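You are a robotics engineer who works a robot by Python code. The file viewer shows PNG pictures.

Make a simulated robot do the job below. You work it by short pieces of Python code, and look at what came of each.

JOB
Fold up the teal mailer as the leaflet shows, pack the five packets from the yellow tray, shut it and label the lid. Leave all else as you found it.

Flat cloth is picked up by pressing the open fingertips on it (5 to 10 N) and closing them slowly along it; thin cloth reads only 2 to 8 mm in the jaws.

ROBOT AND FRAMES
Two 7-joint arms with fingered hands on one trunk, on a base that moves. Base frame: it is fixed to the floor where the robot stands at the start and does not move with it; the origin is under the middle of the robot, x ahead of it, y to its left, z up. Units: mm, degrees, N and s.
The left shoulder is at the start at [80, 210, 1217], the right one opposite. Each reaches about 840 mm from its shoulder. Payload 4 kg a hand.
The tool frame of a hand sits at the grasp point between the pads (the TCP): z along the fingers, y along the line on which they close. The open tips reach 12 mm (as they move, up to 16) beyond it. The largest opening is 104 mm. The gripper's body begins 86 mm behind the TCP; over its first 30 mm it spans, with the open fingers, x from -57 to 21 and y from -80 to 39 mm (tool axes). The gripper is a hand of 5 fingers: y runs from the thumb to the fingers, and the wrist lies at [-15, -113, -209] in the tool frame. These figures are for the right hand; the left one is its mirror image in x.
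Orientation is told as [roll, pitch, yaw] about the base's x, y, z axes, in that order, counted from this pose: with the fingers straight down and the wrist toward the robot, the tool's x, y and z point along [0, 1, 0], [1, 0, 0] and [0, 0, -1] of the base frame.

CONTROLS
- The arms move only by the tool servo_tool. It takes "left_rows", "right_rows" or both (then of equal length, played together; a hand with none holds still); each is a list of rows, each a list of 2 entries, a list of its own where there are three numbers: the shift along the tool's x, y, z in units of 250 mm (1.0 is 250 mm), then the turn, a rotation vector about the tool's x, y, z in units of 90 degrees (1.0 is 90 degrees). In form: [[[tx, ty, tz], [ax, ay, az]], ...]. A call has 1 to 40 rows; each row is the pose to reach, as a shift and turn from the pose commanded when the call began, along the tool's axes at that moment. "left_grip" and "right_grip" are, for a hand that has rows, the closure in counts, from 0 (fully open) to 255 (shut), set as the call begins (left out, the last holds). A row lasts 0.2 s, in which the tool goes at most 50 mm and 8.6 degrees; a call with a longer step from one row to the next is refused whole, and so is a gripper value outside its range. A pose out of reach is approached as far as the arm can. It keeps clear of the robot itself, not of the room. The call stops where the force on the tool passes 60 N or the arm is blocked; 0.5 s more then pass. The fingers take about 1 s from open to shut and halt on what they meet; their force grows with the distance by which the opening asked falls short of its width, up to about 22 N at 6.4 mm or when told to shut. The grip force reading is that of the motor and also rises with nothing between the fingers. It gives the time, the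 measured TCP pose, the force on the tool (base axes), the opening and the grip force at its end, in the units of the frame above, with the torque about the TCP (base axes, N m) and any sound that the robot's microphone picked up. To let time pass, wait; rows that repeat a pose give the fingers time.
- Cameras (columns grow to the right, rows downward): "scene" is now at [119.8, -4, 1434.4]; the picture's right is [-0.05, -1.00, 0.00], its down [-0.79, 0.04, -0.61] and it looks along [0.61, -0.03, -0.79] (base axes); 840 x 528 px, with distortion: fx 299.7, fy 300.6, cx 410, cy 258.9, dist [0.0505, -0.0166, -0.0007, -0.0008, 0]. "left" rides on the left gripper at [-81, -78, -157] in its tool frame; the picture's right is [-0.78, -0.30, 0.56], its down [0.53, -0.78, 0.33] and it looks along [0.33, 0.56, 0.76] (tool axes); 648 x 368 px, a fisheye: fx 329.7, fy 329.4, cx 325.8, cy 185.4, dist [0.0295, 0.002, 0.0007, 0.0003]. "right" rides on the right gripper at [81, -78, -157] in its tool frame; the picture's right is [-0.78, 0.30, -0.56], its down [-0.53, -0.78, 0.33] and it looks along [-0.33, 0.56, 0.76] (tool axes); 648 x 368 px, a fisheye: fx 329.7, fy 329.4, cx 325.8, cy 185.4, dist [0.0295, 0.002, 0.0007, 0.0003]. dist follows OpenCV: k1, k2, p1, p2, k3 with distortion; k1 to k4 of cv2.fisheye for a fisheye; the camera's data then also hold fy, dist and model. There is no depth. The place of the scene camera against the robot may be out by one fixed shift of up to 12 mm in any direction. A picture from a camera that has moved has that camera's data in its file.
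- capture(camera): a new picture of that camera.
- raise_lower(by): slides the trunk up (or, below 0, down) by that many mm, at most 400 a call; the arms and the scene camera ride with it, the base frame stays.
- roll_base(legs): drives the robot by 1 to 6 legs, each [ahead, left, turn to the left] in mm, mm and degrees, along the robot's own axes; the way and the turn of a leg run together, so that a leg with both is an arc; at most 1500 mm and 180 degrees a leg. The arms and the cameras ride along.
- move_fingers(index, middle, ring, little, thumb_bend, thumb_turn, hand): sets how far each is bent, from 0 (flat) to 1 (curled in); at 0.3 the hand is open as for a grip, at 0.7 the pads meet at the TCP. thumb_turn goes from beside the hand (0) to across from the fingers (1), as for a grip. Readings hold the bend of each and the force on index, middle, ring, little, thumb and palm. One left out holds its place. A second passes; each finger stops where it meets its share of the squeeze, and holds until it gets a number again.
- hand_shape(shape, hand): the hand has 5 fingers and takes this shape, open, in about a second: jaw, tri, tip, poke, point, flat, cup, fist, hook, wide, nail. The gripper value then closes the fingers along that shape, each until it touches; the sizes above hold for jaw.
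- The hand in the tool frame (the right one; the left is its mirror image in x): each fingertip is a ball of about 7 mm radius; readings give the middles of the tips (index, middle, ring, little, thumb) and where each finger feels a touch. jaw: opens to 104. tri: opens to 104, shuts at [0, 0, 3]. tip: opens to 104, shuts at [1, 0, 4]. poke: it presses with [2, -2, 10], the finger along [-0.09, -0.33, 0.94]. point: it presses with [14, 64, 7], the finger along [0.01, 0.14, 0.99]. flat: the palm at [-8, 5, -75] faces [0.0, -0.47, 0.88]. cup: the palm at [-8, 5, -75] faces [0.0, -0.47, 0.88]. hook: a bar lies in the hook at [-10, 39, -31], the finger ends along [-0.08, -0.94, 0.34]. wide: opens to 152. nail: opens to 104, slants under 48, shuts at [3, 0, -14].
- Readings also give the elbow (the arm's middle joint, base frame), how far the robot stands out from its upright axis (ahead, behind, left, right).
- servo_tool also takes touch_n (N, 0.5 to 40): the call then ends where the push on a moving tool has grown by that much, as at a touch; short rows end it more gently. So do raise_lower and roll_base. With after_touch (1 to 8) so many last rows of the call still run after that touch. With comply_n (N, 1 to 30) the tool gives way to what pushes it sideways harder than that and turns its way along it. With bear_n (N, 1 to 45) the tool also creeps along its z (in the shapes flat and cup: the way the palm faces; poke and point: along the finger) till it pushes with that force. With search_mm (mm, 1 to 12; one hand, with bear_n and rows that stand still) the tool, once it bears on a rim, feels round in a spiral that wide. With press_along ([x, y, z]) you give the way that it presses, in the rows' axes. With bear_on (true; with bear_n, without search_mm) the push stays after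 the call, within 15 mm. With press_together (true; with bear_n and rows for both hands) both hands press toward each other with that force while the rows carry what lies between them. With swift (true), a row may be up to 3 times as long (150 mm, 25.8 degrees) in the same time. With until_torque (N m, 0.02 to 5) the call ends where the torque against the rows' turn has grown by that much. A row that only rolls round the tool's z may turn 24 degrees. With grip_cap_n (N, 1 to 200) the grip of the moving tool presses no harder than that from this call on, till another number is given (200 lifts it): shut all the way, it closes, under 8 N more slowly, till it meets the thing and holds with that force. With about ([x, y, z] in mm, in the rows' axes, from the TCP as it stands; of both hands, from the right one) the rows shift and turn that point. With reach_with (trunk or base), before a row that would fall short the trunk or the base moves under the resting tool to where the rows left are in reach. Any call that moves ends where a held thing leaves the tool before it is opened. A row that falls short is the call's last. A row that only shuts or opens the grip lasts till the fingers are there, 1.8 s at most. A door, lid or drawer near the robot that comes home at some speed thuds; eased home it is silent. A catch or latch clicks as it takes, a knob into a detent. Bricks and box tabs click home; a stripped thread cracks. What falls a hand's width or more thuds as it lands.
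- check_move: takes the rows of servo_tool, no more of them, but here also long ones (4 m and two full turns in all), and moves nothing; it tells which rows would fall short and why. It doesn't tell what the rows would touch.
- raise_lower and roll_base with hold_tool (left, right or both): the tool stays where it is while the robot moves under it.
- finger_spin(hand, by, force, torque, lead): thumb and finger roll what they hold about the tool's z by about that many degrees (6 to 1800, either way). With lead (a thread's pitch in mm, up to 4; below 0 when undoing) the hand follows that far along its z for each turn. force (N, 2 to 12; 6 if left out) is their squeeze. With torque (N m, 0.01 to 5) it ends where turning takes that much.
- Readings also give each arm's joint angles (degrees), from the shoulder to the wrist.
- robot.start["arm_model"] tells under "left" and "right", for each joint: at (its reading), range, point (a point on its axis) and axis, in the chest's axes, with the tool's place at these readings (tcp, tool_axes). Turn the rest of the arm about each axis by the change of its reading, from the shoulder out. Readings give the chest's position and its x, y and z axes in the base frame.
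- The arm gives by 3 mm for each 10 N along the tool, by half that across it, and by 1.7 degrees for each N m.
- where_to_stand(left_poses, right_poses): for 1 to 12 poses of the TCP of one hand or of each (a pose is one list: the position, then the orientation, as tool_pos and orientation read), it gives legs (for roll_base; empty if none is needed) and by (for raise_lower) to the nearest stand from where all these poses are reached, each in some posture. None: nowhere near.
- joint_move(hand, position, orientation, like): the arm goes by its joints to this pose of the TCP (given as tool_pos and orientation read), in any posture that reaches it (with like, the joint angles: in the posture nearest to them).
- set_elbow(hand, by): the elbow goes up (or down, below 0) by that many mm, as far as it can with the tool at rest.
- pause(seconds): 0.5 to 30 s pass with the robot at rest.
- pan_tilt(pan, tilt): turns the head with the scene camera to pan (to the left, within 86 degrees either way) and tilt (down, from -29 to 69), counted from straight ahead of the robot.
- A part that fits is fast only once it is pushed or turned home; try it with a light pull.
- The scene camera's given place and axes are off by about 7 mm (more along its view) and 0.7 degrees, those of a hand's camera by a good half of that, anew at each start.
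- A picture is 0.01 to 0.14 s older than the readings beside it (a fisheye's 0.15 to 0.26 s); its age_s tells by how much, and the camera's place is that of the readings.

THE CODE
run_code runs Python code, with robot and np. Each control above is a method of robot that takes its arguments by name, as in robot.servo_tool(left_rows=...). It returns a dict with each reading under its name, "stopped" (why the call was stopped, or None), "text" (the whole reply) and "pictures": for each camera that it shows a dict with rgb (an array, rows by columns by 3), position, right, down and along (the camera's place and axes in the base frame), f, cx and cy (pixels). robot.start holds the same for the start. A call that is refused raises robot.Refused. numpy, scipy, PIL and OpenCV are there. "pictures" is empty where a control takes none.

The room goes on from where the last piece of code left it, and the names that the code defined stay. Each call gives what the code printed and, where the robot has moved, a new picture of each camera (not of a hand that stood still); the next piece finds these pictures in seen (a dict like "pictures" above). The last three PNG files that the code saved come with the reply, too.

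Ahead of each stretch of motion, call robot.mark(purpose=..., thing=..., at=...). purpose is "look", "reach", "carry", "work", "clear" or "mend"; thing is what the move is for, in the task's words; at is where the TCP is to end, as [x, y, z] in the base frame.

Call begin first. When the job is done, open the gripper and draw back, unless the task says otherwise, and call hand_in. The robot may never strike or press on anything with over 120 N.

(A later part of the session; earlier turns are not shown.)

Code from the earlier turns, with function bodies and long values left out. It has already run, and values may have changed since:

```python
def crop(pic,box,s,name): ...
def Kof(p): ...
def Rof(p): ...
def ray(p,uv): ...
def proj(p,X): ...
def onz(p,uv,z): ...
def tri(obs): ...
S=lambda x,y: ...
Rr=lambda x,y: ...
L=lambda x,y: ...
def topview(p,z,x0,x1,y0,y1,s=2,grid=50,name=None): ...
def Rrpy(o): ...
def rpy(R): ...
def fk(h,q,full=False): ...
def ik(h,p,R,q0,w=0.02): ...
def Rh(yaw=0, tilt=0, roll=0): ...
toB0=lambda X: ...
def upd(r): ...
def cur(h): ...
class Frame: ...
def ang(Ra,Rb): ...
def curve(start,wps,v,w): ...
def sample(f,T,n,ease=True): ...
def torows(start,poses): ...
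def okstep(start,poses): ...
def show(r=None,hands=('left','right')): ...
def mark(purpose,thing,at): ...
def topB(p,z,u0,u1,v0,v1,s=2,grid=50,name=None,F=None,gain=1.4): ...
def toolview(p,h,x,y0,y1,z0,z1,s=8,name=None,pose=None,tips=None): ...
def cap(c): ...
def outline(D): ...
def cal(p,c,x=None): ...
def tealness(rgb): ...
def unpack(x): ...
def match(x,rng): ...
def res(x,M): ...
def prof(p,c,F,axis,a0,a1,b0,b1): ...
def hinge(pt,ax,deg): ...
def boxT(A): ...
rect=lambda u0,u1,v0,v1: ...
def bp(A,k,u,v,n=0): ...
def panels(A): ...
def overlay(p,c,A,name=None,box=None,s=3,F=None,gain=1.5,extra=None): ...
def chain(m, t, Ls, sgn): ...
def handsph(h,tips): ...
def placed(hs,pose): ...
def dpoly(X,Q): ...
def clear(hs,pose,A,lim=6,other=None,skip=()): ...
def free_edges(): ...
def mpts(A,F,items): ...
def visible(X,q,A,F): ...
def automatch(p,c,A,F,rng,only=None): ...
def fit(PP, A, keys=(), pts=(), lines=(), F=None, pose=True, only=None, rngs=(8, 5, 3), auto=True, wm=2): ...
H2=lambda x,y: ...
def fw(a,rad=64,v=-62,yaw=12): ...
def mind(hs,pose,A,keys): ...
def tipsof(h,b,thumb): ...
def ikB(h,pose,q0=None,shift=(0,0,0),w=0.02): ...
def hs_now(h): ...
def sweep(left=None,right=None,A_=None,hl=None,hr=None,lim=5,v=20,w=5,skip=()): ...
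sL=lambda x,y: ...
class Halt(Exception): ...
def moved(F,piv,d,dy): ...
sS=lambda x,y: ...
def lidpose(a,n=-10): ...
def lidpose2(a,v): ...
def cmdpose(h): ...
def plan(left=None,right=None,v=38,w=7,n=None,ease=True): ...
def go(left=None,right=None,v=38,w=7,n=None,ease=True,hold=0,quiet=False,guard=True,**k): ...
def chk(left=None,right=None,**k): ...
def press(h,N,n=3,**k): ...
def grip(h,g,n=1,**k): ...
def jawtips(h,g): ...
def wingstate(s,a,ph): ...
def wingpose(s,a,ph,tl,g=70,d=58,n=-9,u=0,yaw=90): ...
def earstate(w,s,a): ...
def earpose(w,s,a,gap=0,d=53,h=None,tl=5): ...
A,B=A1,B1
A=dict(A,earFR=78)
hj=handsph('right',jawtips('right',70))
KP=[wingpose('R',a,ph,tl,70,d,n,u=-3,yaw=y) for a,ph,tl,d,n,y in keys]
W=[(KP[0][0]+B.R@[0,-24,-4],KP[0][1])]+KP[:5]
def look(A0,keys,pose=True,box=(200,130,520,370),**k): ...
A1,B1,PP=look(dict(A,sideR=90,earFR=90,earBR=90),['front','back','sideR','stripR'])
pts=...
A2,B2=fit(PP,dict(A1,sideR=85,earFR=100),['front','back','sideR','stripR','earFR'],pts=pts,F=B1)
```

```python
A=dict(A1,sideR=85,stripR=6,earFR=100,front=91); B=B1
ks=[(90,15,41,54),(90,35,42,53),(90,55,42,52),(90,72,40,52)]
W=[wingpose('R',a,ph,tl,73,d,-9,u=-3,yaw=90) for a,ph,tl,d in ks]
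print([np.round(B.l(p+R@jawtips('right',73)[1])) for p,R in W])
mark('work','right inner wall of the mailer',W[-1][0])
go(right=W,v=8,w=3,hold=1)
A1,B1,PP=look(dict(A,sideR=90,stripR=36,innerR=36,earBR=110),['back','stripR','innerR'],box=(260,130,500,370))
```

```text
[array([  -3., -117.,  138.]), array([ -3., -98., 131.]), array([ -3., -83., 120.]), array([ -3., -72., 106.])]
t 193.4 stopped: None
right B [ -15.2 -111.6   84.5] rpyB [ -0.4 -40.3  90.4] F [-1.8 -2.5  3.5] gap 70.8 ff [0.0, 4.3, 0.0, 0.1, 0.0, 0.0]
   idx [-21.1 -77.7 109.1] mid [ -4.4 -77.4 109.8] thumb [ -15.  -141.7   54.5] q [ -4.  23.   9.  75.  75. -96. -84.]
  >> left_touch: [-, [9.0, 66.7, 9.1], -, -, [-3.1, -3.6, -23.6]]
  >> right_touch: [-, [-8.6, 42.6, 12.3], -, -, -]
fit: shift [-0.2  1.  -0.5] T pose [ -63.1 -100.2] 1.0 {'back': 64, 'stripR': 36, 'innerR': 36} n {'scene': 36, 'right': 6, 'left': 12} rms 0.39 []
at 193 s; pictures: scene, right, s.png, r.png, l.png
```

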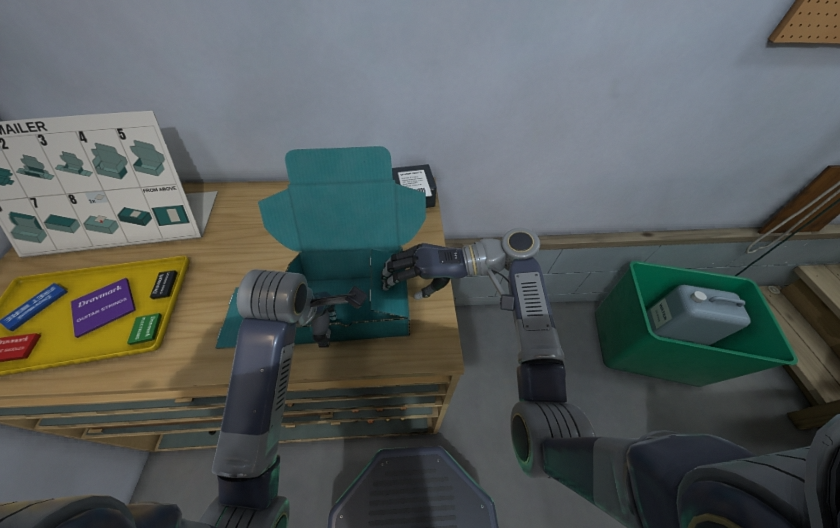

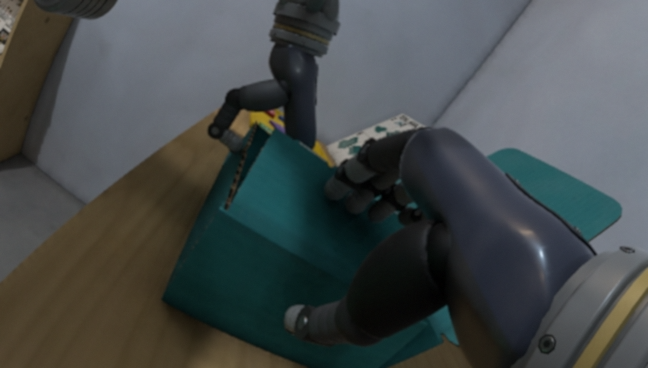

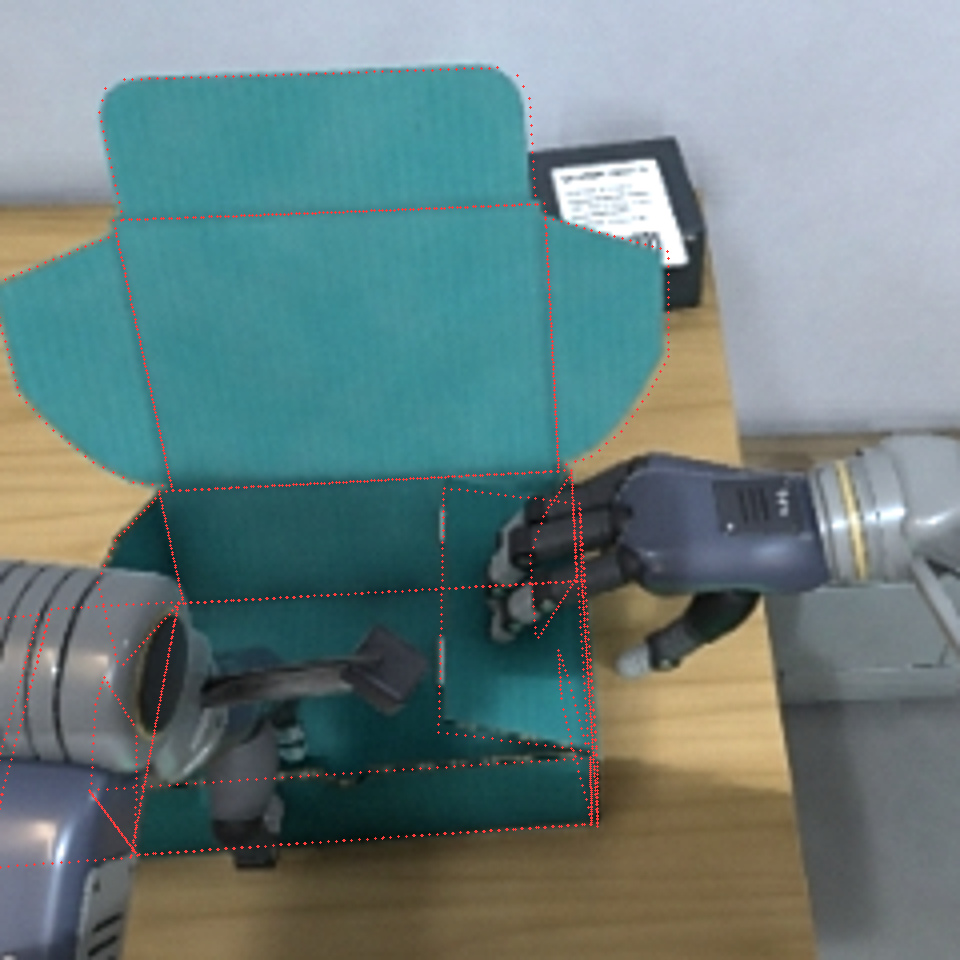

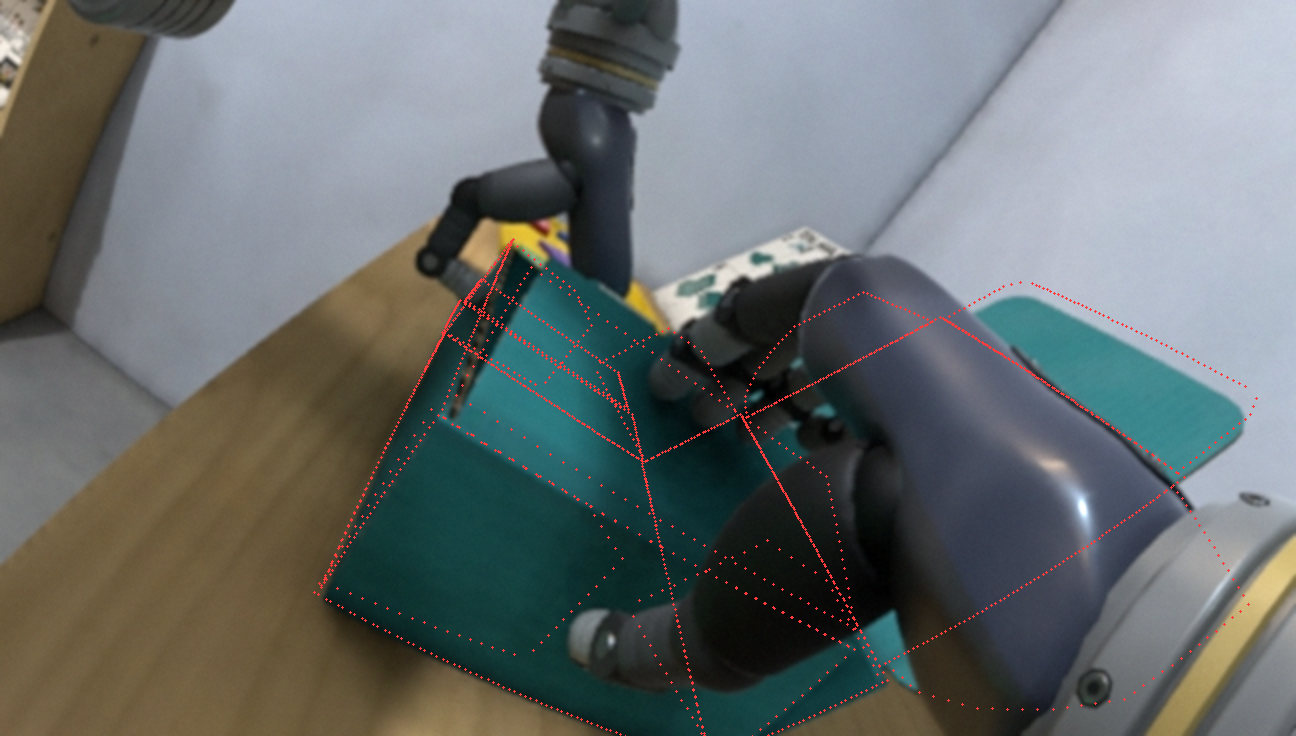

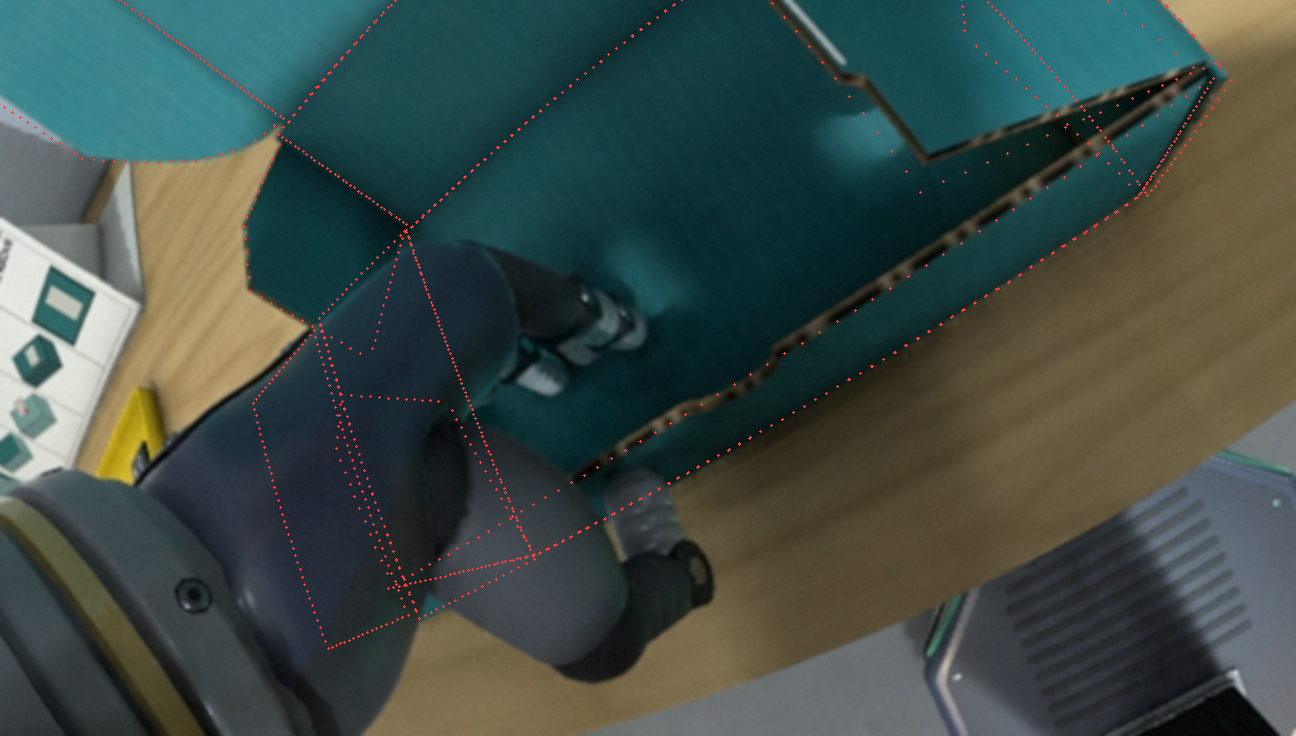

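```python
B=B1; A=dict(A1,stripR=31,innerR=31,front=91)
hl=handsph('left',jawtips('left',90)); mLt=jawtips('left',90)[1]
def lidhook(w,lid=0,tl=22,back=10,dep=16,v=30):
    X=bp(dict(A,back=w,lid=lid),'tuck',378,v,0)
    return B.at(X+[back,0,-dep],mLt,0,tl)
p0,R0_=cur('left')
WL=[(p0+B.R@[6,0,45],R0_),B.pose([-55,45,150],0,-2),B.pose([40,30,265],0,18),lidhook(64,back=18,dep=-22),lidhook(64,back=14,dep=14)]
HK=[lidhook(w,l,back=8) for w,l in ((66,2),(73,3),(80,4),(86,5))]
q=None
for p in WL+HK:
    q,e=ikB('left',p,q); print(np.round(B.l(p[0])),np.round(B.l(p[0]+p[1]@mLt)),np.round(q),round(float(e),1))
sweep(left=WL,hl=hl,A_=dict(A,front=85))
for (w,l),p in zip(((66,2),(73,3),(80,4),(86,5)),HK):
    st=dict(A,back=w,lid=l,earBR=90)
    print(w,clear(hl,p,st,other=(hs_now('right'),cur('right'))),clear(hs_now('right'),cur('right'),st))
chk(left=WL+HK)
```

```text
[-76.  48.  77.] [-27.  60.  55.] [   2.   14.  -12.  116.   -1. -112.   11.] 0.0
[-55.  45. 150.] [ -2.  56. 143.] [   2.   18.  -12.  127.   -3. -111.   10.] 0.0
[ 40.  30. 265.] [ 92.  41. 276.] [  -0.   37.  -13.  121.   -5. -104.   12.] 0.0
[177.  19. 277.] [228.  30. 292.] [ -1.  49. -11.  93.  -3. -83.  12.] 0.0
[173.  19. 241.] [224.  30. 256.] [ -1.  43. -12.  94.  -4. -78.  13.] 0.0
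[150.  19. 246.] [201.  30. 261.] [ -1.  41. -12. 100.  -5. -82.  13.] 0.0
[112.  19. 259.] [163.  30. 274.] [ -1.  39. -13. 108.  -6. -89.  13.] 0.0
[ 72.  19. 267.] [124.  30. 282.] [ -1.  36. -13. 117.  -7. -95.  13.] 0.0
[ 37.  19. 269.] [ 89.  30. 284.] [  -2.   34.  -14.  124.   -8. -100.   13.] 0.0
{'l:base:middle3': (5, '1/23'), 'l:other': (91, '1/23', 'other:cam-index1'), 'l:tuck:index2': (4, '23/23'), 'l:tuck:little3': (0, '23/23')}
66 {'tuck:ring2': 1, 'tuck:little3': -3, 'tuck:middle2': 4, 'tuck:middle3': 4, 'tuck:index2': -3, 'tuck:ring3': -1, 'tuck:index3': -3, 'other:thumb3-little2': 147} {'innerR:index3': -4, 'innerR:middle3': -3, 'innerR:ring3': 0}
73 {'tuck:ring2': 1, 'tuck:little3': -3, 'tuck:middle2': 4, 'tuck:middle3': 3, 'tuck:index2': -3, 'tuck:ring3': -1, 'tuck:index3': -3, 'other:thumb3-ring1': 136} {'innerR:index3': -4, 'innerR:middle3': -3, 'innerR:ring3': 0}
80 {'tuck:ring2': 1, 'tuck:little3': -3, 'tuck:middle2': 4, 'tuck:middle3': 1, 'tuck:index2': -3, 'tuck:ring3': -1, 'tuck:index3': -3, 'other:thumb3-middle1': 130} {'innerR:index3': -4, 'innerR:middle3': -3, 'innerR:ring3': 0}
86 {'tuck:ring2': 1, 'tuck:little3': -3, 'tuck:middle2': 4, 'tuck:middle3': -1, 'tuck:index2': -3, 'tuck:ring3': -1, 'tuck:index3': -3, 'other:thumb3-middle1': 128} {'innerR:index3': -4, 'innerR:middle3': -3, 'innerR:ring3': 0}
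18 rows: every row is in reach
at 193 s; pictures: scene
```

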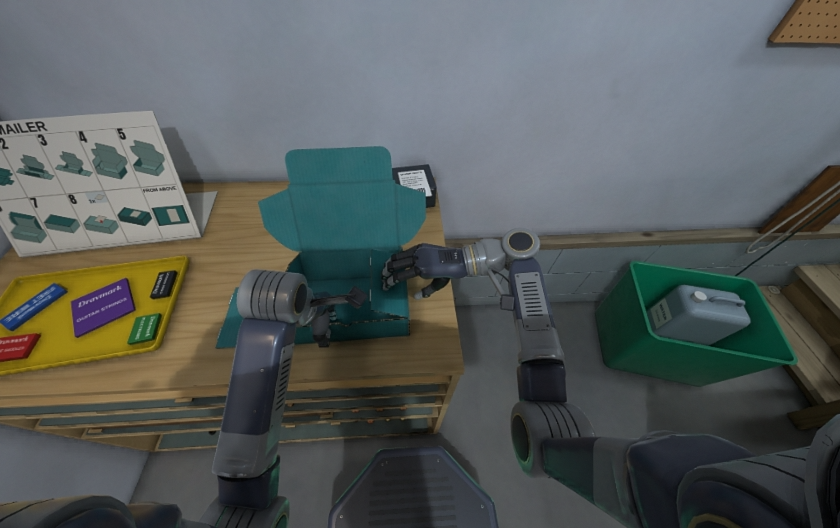

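```python
W=[wingpose('R',90,84,38,71,52,-9,u=-3,yaw=90)]
mark('work','right inner wall of the mailer',W[-1][0])
go(right=W,v=6,w=3)
p0,R0_=cur('left')
WL=[(p0+B.R@[6,0,45],R0_),B.pose([-55,45,150],0,-2),B.pose([40,30,268],0,16),lidhook(64,back=22,dep=-22,tl=18),lidhook(64,back=20,dep=30,tl=16)]
sweep(left=WL,hl=hl,A_=dict(A,front=85))
mark('reach','lid of the mailer',WL[-1][0])
go(left=WL,v=36,left_grip=35)
A1,B1,PP=look(dict(A,stripR=37,innerR=37,front=85),['front','back','stripR'],box=(260,130,500,370))
```

```text
t 194.1 stopped: None
right B [ -13.6 -109.7   78.6] rpyB [ -0.4 -38.6  89.7] F [-0.9 -4.9  6.4] gap 70.9 ff [0.1, 8.0, 0.1, 0.0, 0.0, 0.0]
   idx [-19.1 -75.  102.1] mid [ -2.4 -74.9 102.9] thumb [ -13.8 -140.6   49.6] q [ -5.  22.   8.  76.  73. -95. -84.]
  >> left_touch: [-, [8.5, 66.8, 8.9], -, -, [-2.2, -4.2, -24.3]]
  >> right_touch: [-, [-9.2, 42.6, 11.6], -, -, -]
{'l:base:middle3': (5, '1/24'), 'l:other': (91, '3/24', 'other:palm-middle2'), 'l:tuck:index2': (5, '24/24'), 'l:tuck:little2': (3, '24/24'), 'l:tuck:index1': (3, '24/24'), 'l:tuck:little3': (3, '24/24')}
t 197.4 stopped: None
left B [180.4  19.9 231. ] rpyB [  0.1 -15.7  -0.1] F [1.8 0.1 4.2] gap 88.9 ff [2.4, 0.0, 0.1, 2.4, 0.1, 0.1]
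   idx [232.4  13.5 241.1] mid [232.2  30.8 241.4] thumb [131.   18.5 214.5] q [ -2.  47. -10.  90.  -3. -84.  12.]
  >> left_touch: [[-8.5, 42.4, -28.9], -, -, [43.6, 42.5, -29.5], -]
  >> right_touch: [-, [-9.9, 41.7, 11.6], -, -, -]
fit: shift [5.9 5.9 0.5] T pose [-57.4 -94.2] 1.4 {'front': 84, 'back': 68, 'stripR': -7} n {'scene': 14, 'right': 15, 'left': 2} rms 0.20 []
at 197 s; pictures: scene, right, left, s.png, r.png, l.png
```

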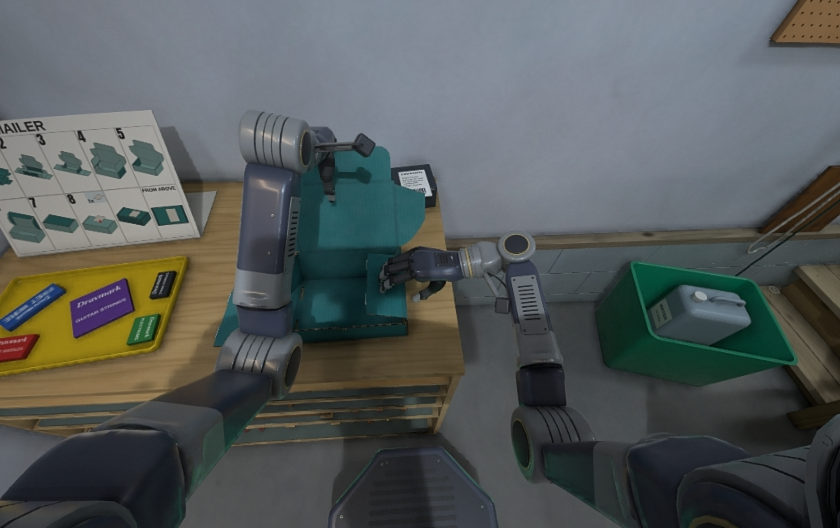

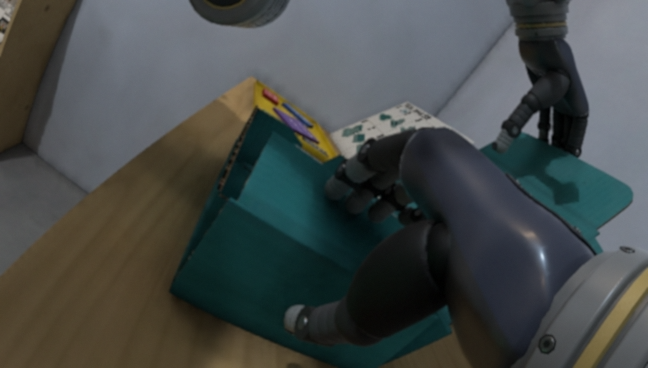

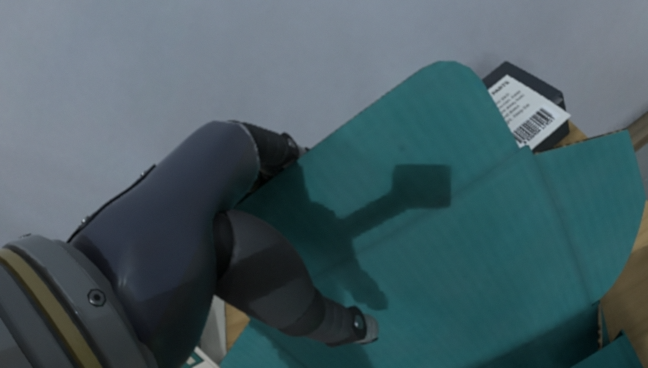

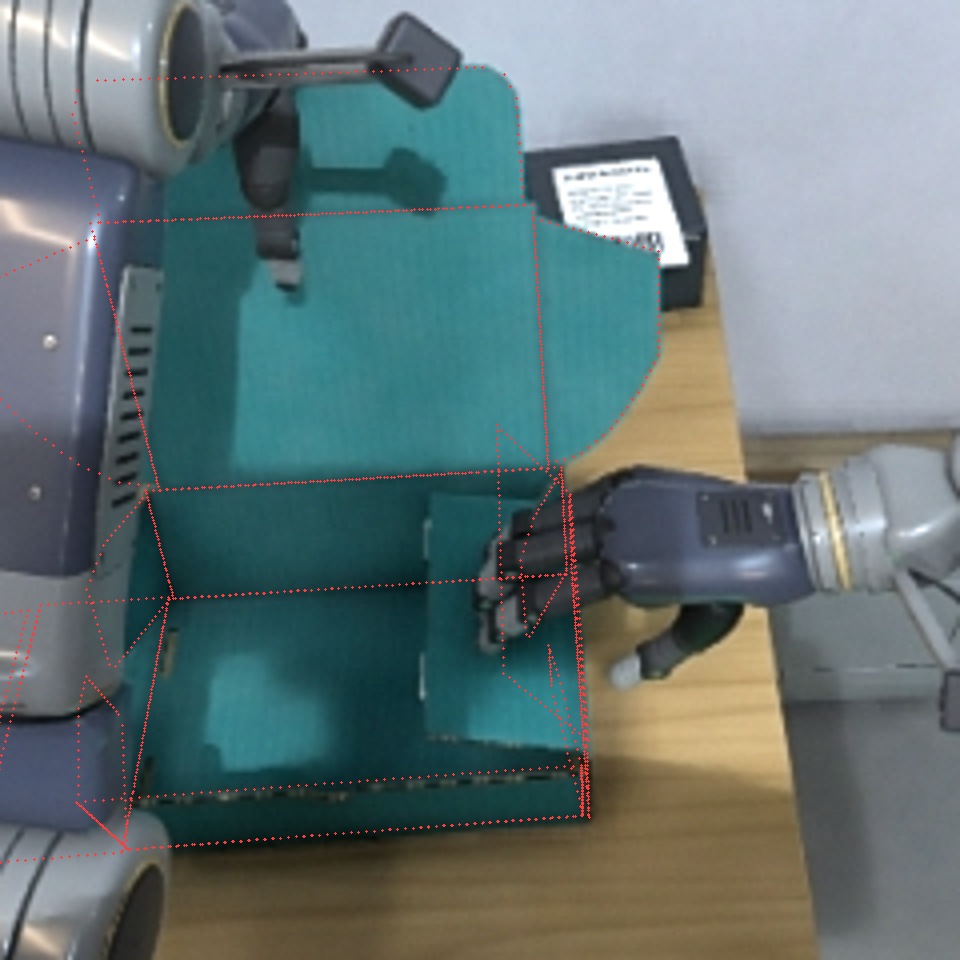

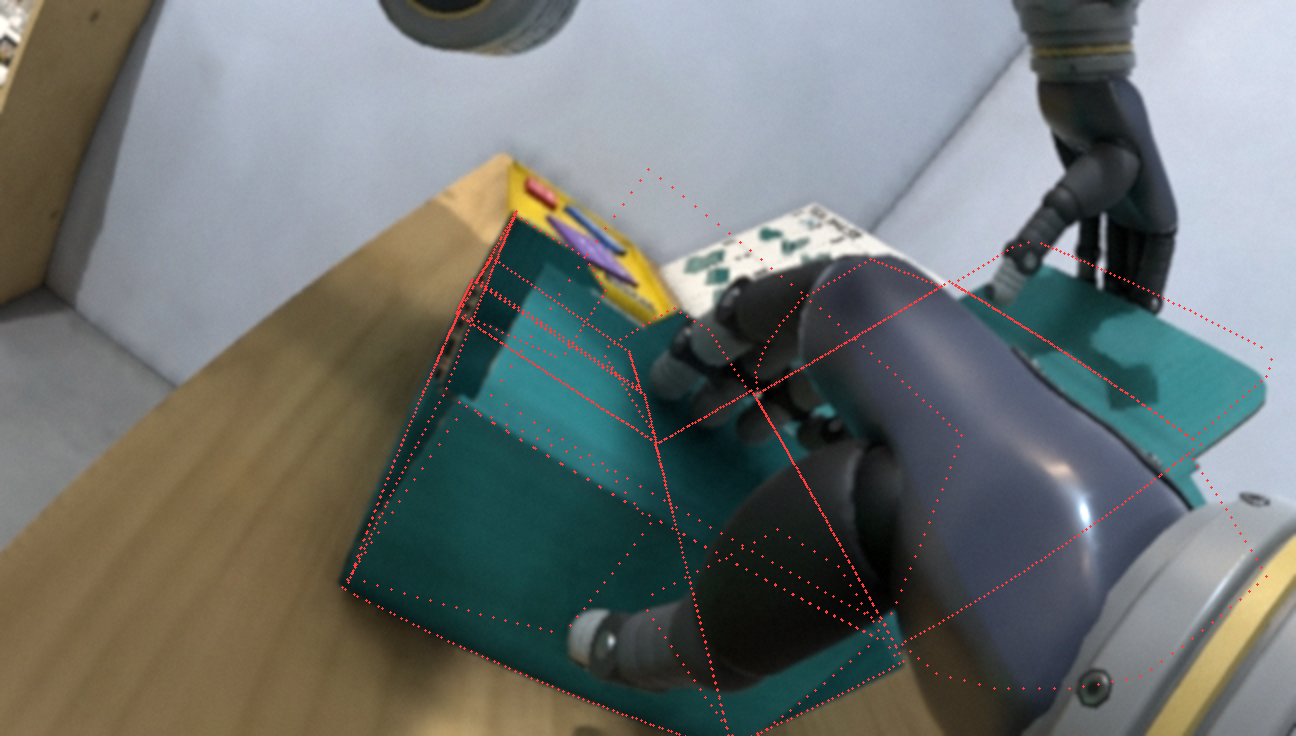

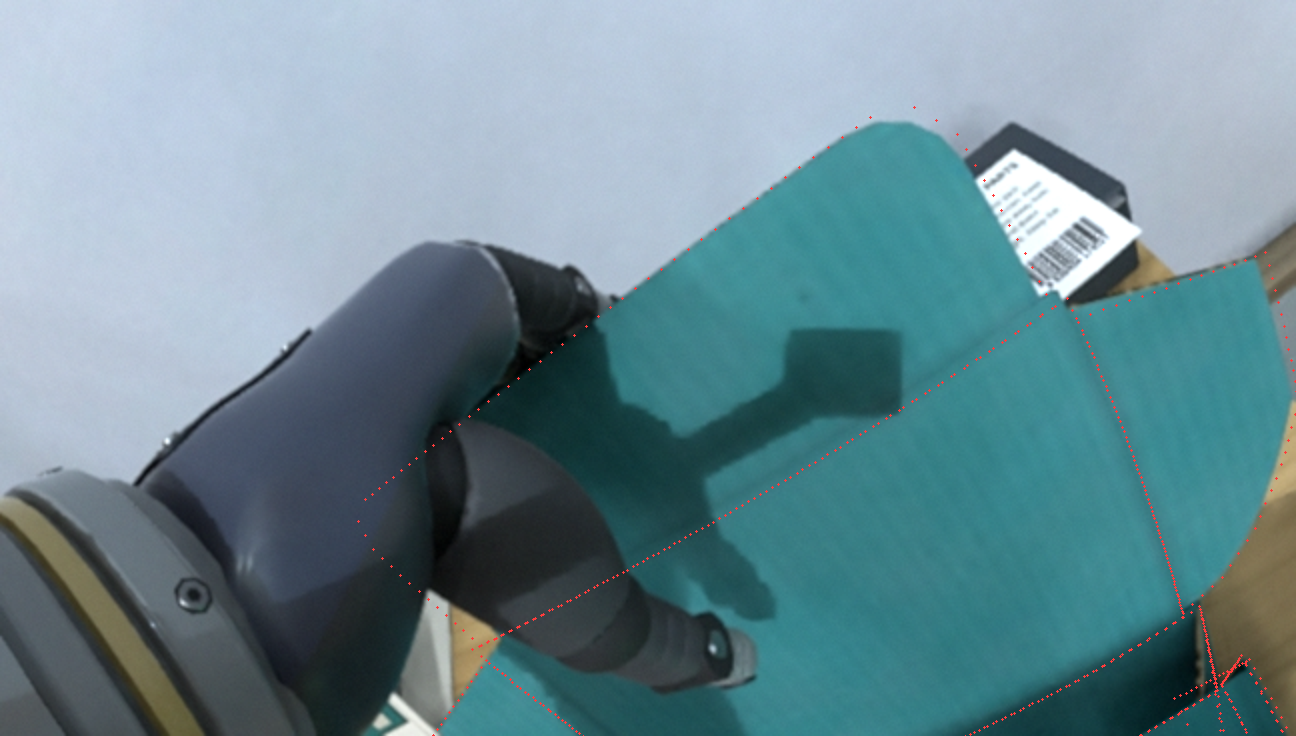

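```python
show()
pts=[('scene','innerR',(-74,-278.6),(260+428/4-.5,130+739/4-.5)),('scene','innerR',(74,-278.6),(260+432/4-.5,130+494/4-.5)),('right','innerR',(-74,-278.6),(272,132)),('right','sideR',(-80.5,-198.2),(229,200)),('right','sideR',(-80.5,-123),(170.5,292)),('scene','front',(-154.5,-119.8),(260+583/4-.5,130+773/4-.5))]
A2,B2=fit(PP,dict(A,stripR=37,innerR=37,front=80,back=64),['front','back','sideR','stripR','lid','tuck'],pts=pts,F=B1)
overlay(PP['scene'],'scene',A2,'s.png',box=(280,220,460,360),s=6,F=B2)
```

```text
t 197.4 stopped: None
left B [180.4  19.9 231. ] rpyB [  0.1 -15.7  -0.1] F [1.8 0.1 4.2] gap 88.9 ff [2.4, 0.0, 0.1, 2.4, 0.1, 0.1]
   idx [232.4  13.5 241.1] mid [232.2  30.8 241.4] thumb [131.   18.5 214.5] q [ -2.  47. -10.  90.  -3. -84.  12.]
right B [ -12.3 -106.7   74.9] rpyB [ -0.2 -38.3  89.7] F [-0.   0.3  5.8] gap 70.9 ff [0.1, 5.2, 0.0, 0.0, 0.1, 0.1]
   idx [-17.8 -71.9  98.3] mid [ -0.9 -71.8  98.9] thumb [ -12.5 -137.8   46. ] q [ -5.  22.   8.  76.  73. -94. -84.]
  >> left_touch: [[-8.5, 42.4, -28.9], -, -, [43.6, 42.5, -29.5], -]
  >> right_touch: [-, [-9.9, 41.7, 11.6], -, -, -]
fit: shift [-1.2  0.  -0.3] T pose [-58.5 -94.2] 1.1 {'front': 85, 'back': 65, 'sideR': 90, 'stripR': 40, 'lid': 4, 'tuck': 0} n {'scene': 12, 'right': 18, 'left': 3} rms 0.99 [-0.5 -1.4  0.1 -0.9 -0.3  0.   0.3  0.5 -2.6 -0.5 -0.6 -1.4]
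at 197 s; pictures: s.png
```

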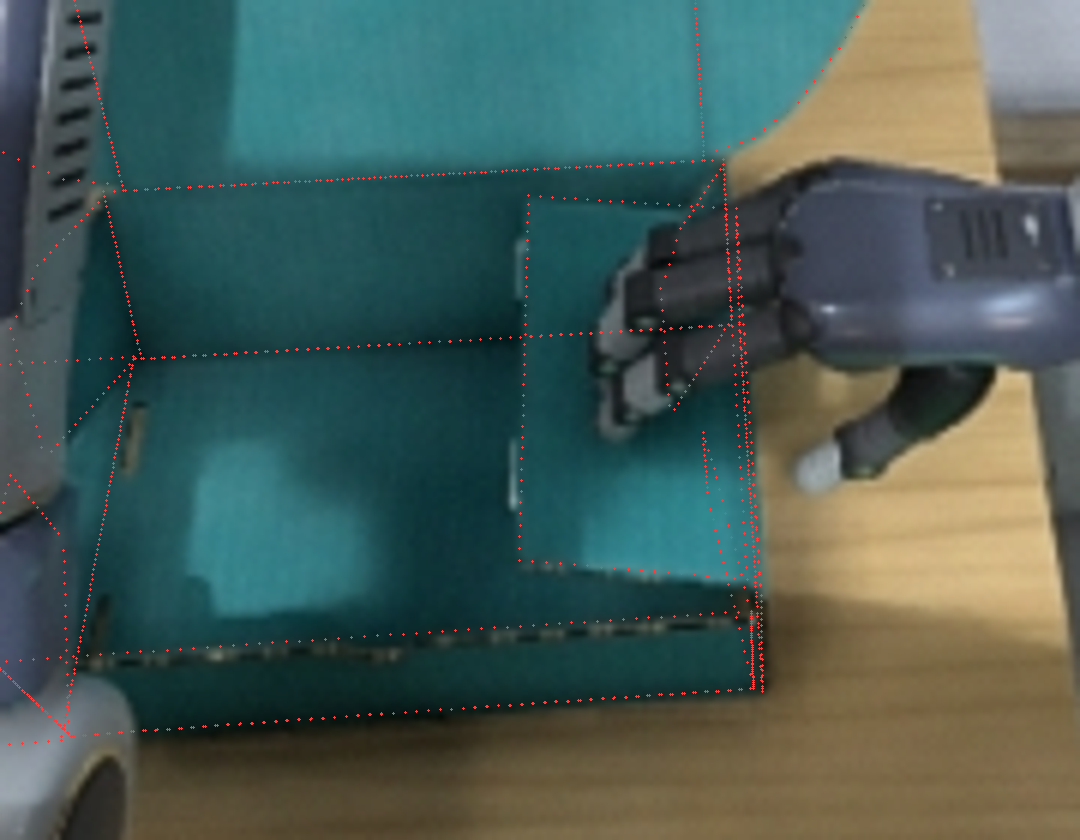

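```python
A,B=A2,B2
def hookpose(ue,v=14,tl=16,off=(0,45,-17)):
    z=1.35+np.sqrt(299**2-(ue-79.3)**2)
    return B.at([ue,v,z],off,0,tl)
HK=[hookpose(u) for u in (200,170,140,112,90)]
print([np.round(B.l(p)) for p,R in HK], np.round(B.l(cur('left')[0])))
mark('work','back wall of the mailer',HK[-1][0])
go(left=HK,v=12,w=3,hold=1); show(hands=['right'])
A1,B1,PP=look(dict(A,back=84,lid=4,earBR=92),['front','back','lid'],box=(260,110,500,370))
```

```text
[array([161.,  14., 246.]), array([131.,  14., 258.]), array([101.,  14., 265.]), array([ 73.,  14., 270.]), array([ 51.,  14., 271.])] [176.  14. 231.]
t 200.1 stopped: None
left B [ 49.4  13.6 269.4] rpyB [  0.2 -15.7  -0.2] F [-0.1 -0.1  0.5] gap 88.3 ff [0.4, 0.1, 0.1, 0.1, 0.1, 0.0]
   idx [100.7   8.3 279.8] mid [101.1  24.4 279.8] thumb [ -0.1  12.3 252.9] q [  -2.   41.  -13.  117.   -5. -106.   13.]
  >> left_touch: [[-8.0, 42.5, -20.3], -, -, -, -]
  >> right_touch: [-, [-9.9, 42.1, 12.6], -, -, -]
t 200.1 stopped: None
right B [ -16.6 -113.9   74.2] rpyB [  0.2 -37.9  89.4] F [-0.3 -1.2  2. ] gap 70.9 ff [0.0, 1.9, 0.0, 0.0, 0.0, 0.1]
   idx [-22.  -78.9  97.4] mid [ -5.1 -78.8  97.9] thumb [ -17.1 -145.2   45.5] q [ -5.  22.   8.  76.  72. -95. -83.]
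  >> left_touch: [[-8.0, 42.5, -20.3], -, -, -, -]
  >> right_touch: [-, [-9.9, 42.1, 12.6], -, -, -]
fit: shift [-2.4 -0.6  0.1] T pose [-60.9 -94.8] 1.2 {'front': 88, 'back': 90, 'lid': -4} n {'scene': 21, 'right': 9, 'left': 12} rms 0.39 []
at 200 s; pictures: scene, left, s.png, r.png, l.png
```

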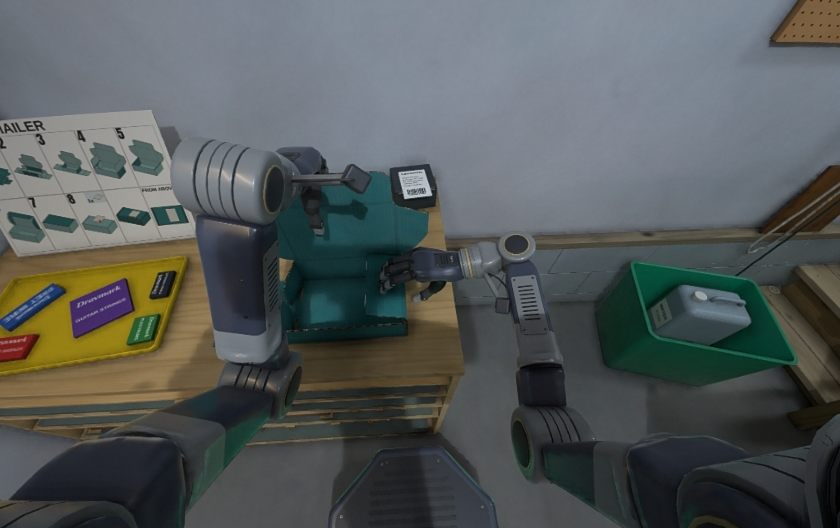

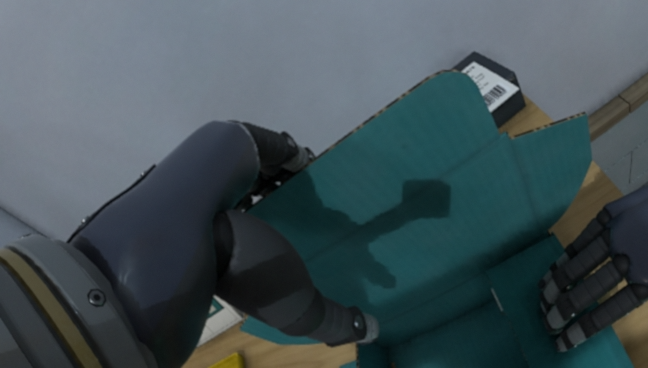

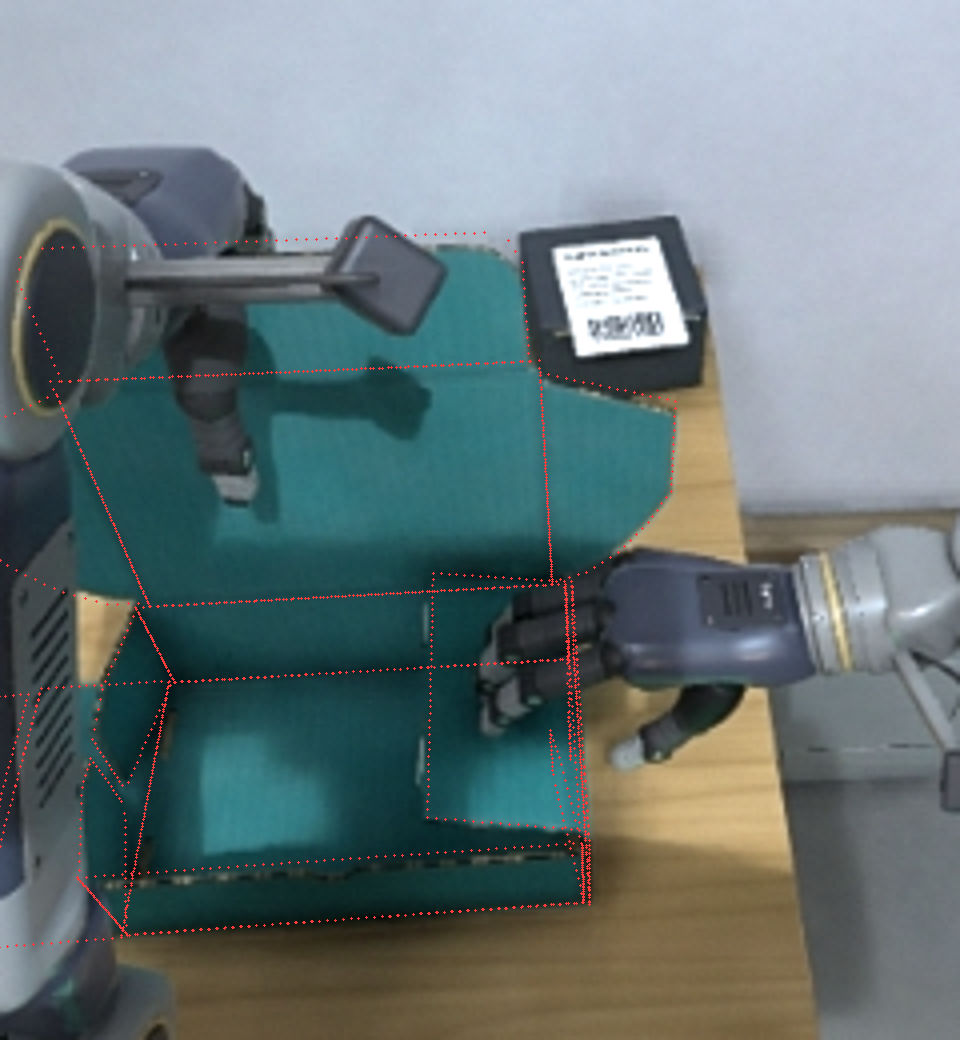

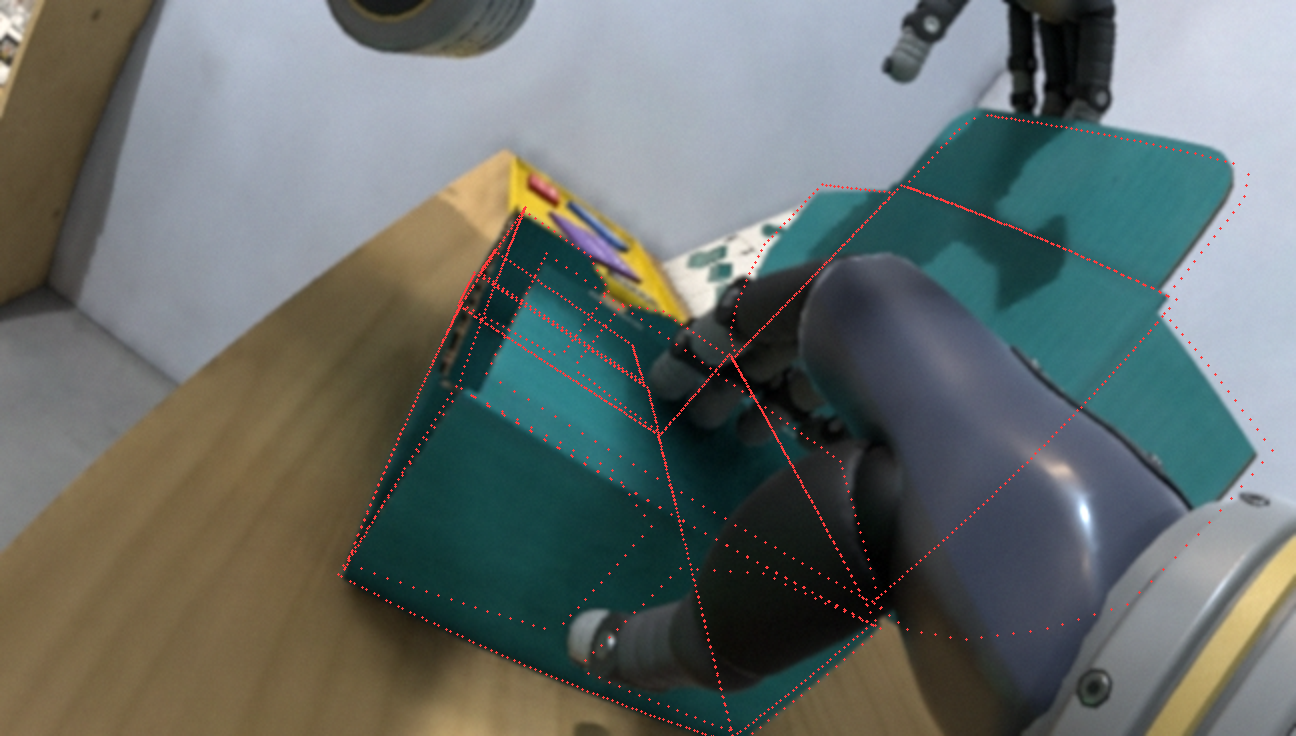

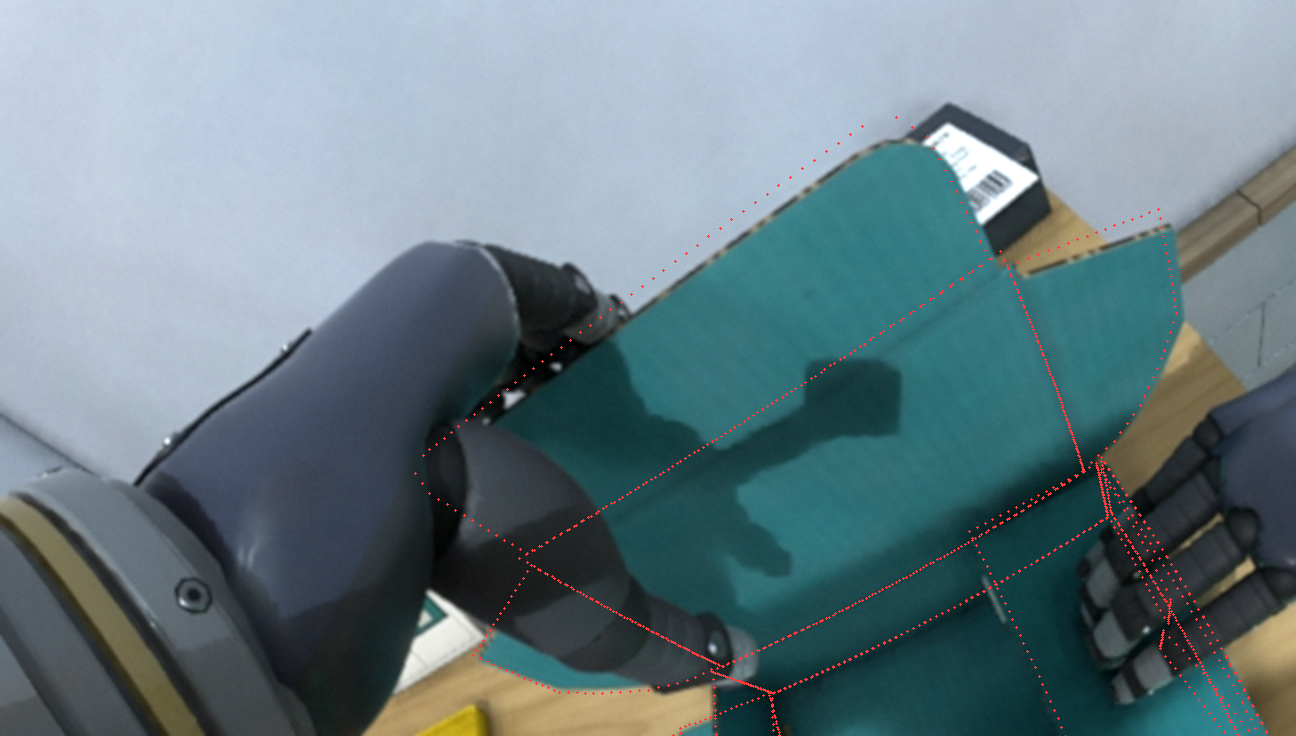

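```python
B=B1; A=dict(A1,back=86,lid=3,front=85,stripR=41,innerR=41)
ks=[(92,33,46),(110,27,48),(126,20,50)]
h58=handsph('right',jawtips('right',58))
W=[wingpose('R',90,ph,tl,58,d,-9,u=-2,yaw=90) for ph,tl,d in ks]
for (ph,tl,d),p in zip(ks,W):
    st=dict(A,stripR=ph/2,innerR=ph/2,earFR=90,earBR=90)
    print(np.round(B.l(p[0])),np.round(B.l(p[0]+p[1]@jawtips('right',58)[1])),np.round(B.l(p[0]+p[1]@jawtips('right',58)[4])),clear(h58,p,st,other=(hs_now('left'),cur('left'))))
mark('work','right inner wall of the mailer',W[-1][0])
go(right=W,v=7,w=3,right_grip=113)
A1,B1,PP=look(dict(A,stripR=63,innerR=63),['front','back','stripR'],box=(260,110,500,370))
```

```text
[ -13. -107.   74.] [ -2. -72.  88.] [ -13. -134.   50.] {'sideR:thumb3': 3, 'innerR:index3': 0, 'innerR:middle3': 1, 'innerR:ring3': 5, 'other:middle1-thumb3': 135}
[ -13. -106.   62.] [ -2. -69.  72.] [ -13. -135.   40.] {'sideR:thumb3': 4, 'innerR:index3': 0, 'innerR:middle3': 1, 'innerR:ring3': 4, 'other:middle1-thumb3': 145}
[ -13. -109.   51.] [ -2. -71.  57.] [ -13. -141.   34.] {'innerR:index3': 0, 'innerR:middle3': 1, 'innerR:ring3': 4, 'other:palm-thumb3': 154}
t 201.7 stopped: None
right B [ -14.7 -107.6   52.3] rpyB [ -0.1 -20.1  90.3] F [0.3 0.4 3.3] gap 58.6 ff [0.9, 2.2, 0.0, 0.1, 0.1, 0.1]
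   idx [-21.3 -70.4  61.7] mid [ -4.  -70.3  61.8] thumb [ -14.9 -141.1   36.7] q [ -7.  24.   2.  80.  56. -94. -75.]
  >> right_touch: [[5.0, 33.4, 7.8], [-12.1, 33.4, 9.1], -, -, -]
fit: shift [ 1.9 -0.1 -1. ] T pose [-59.  -94.9] 0.1 {'front': 86, 'back': 87, 'stripR': 5} n {'scene': 19, 'right': 14, 'left': 11} rms 0.57 []
at 202 s; pictures: scene, right, s.png, r.png, l.png
```

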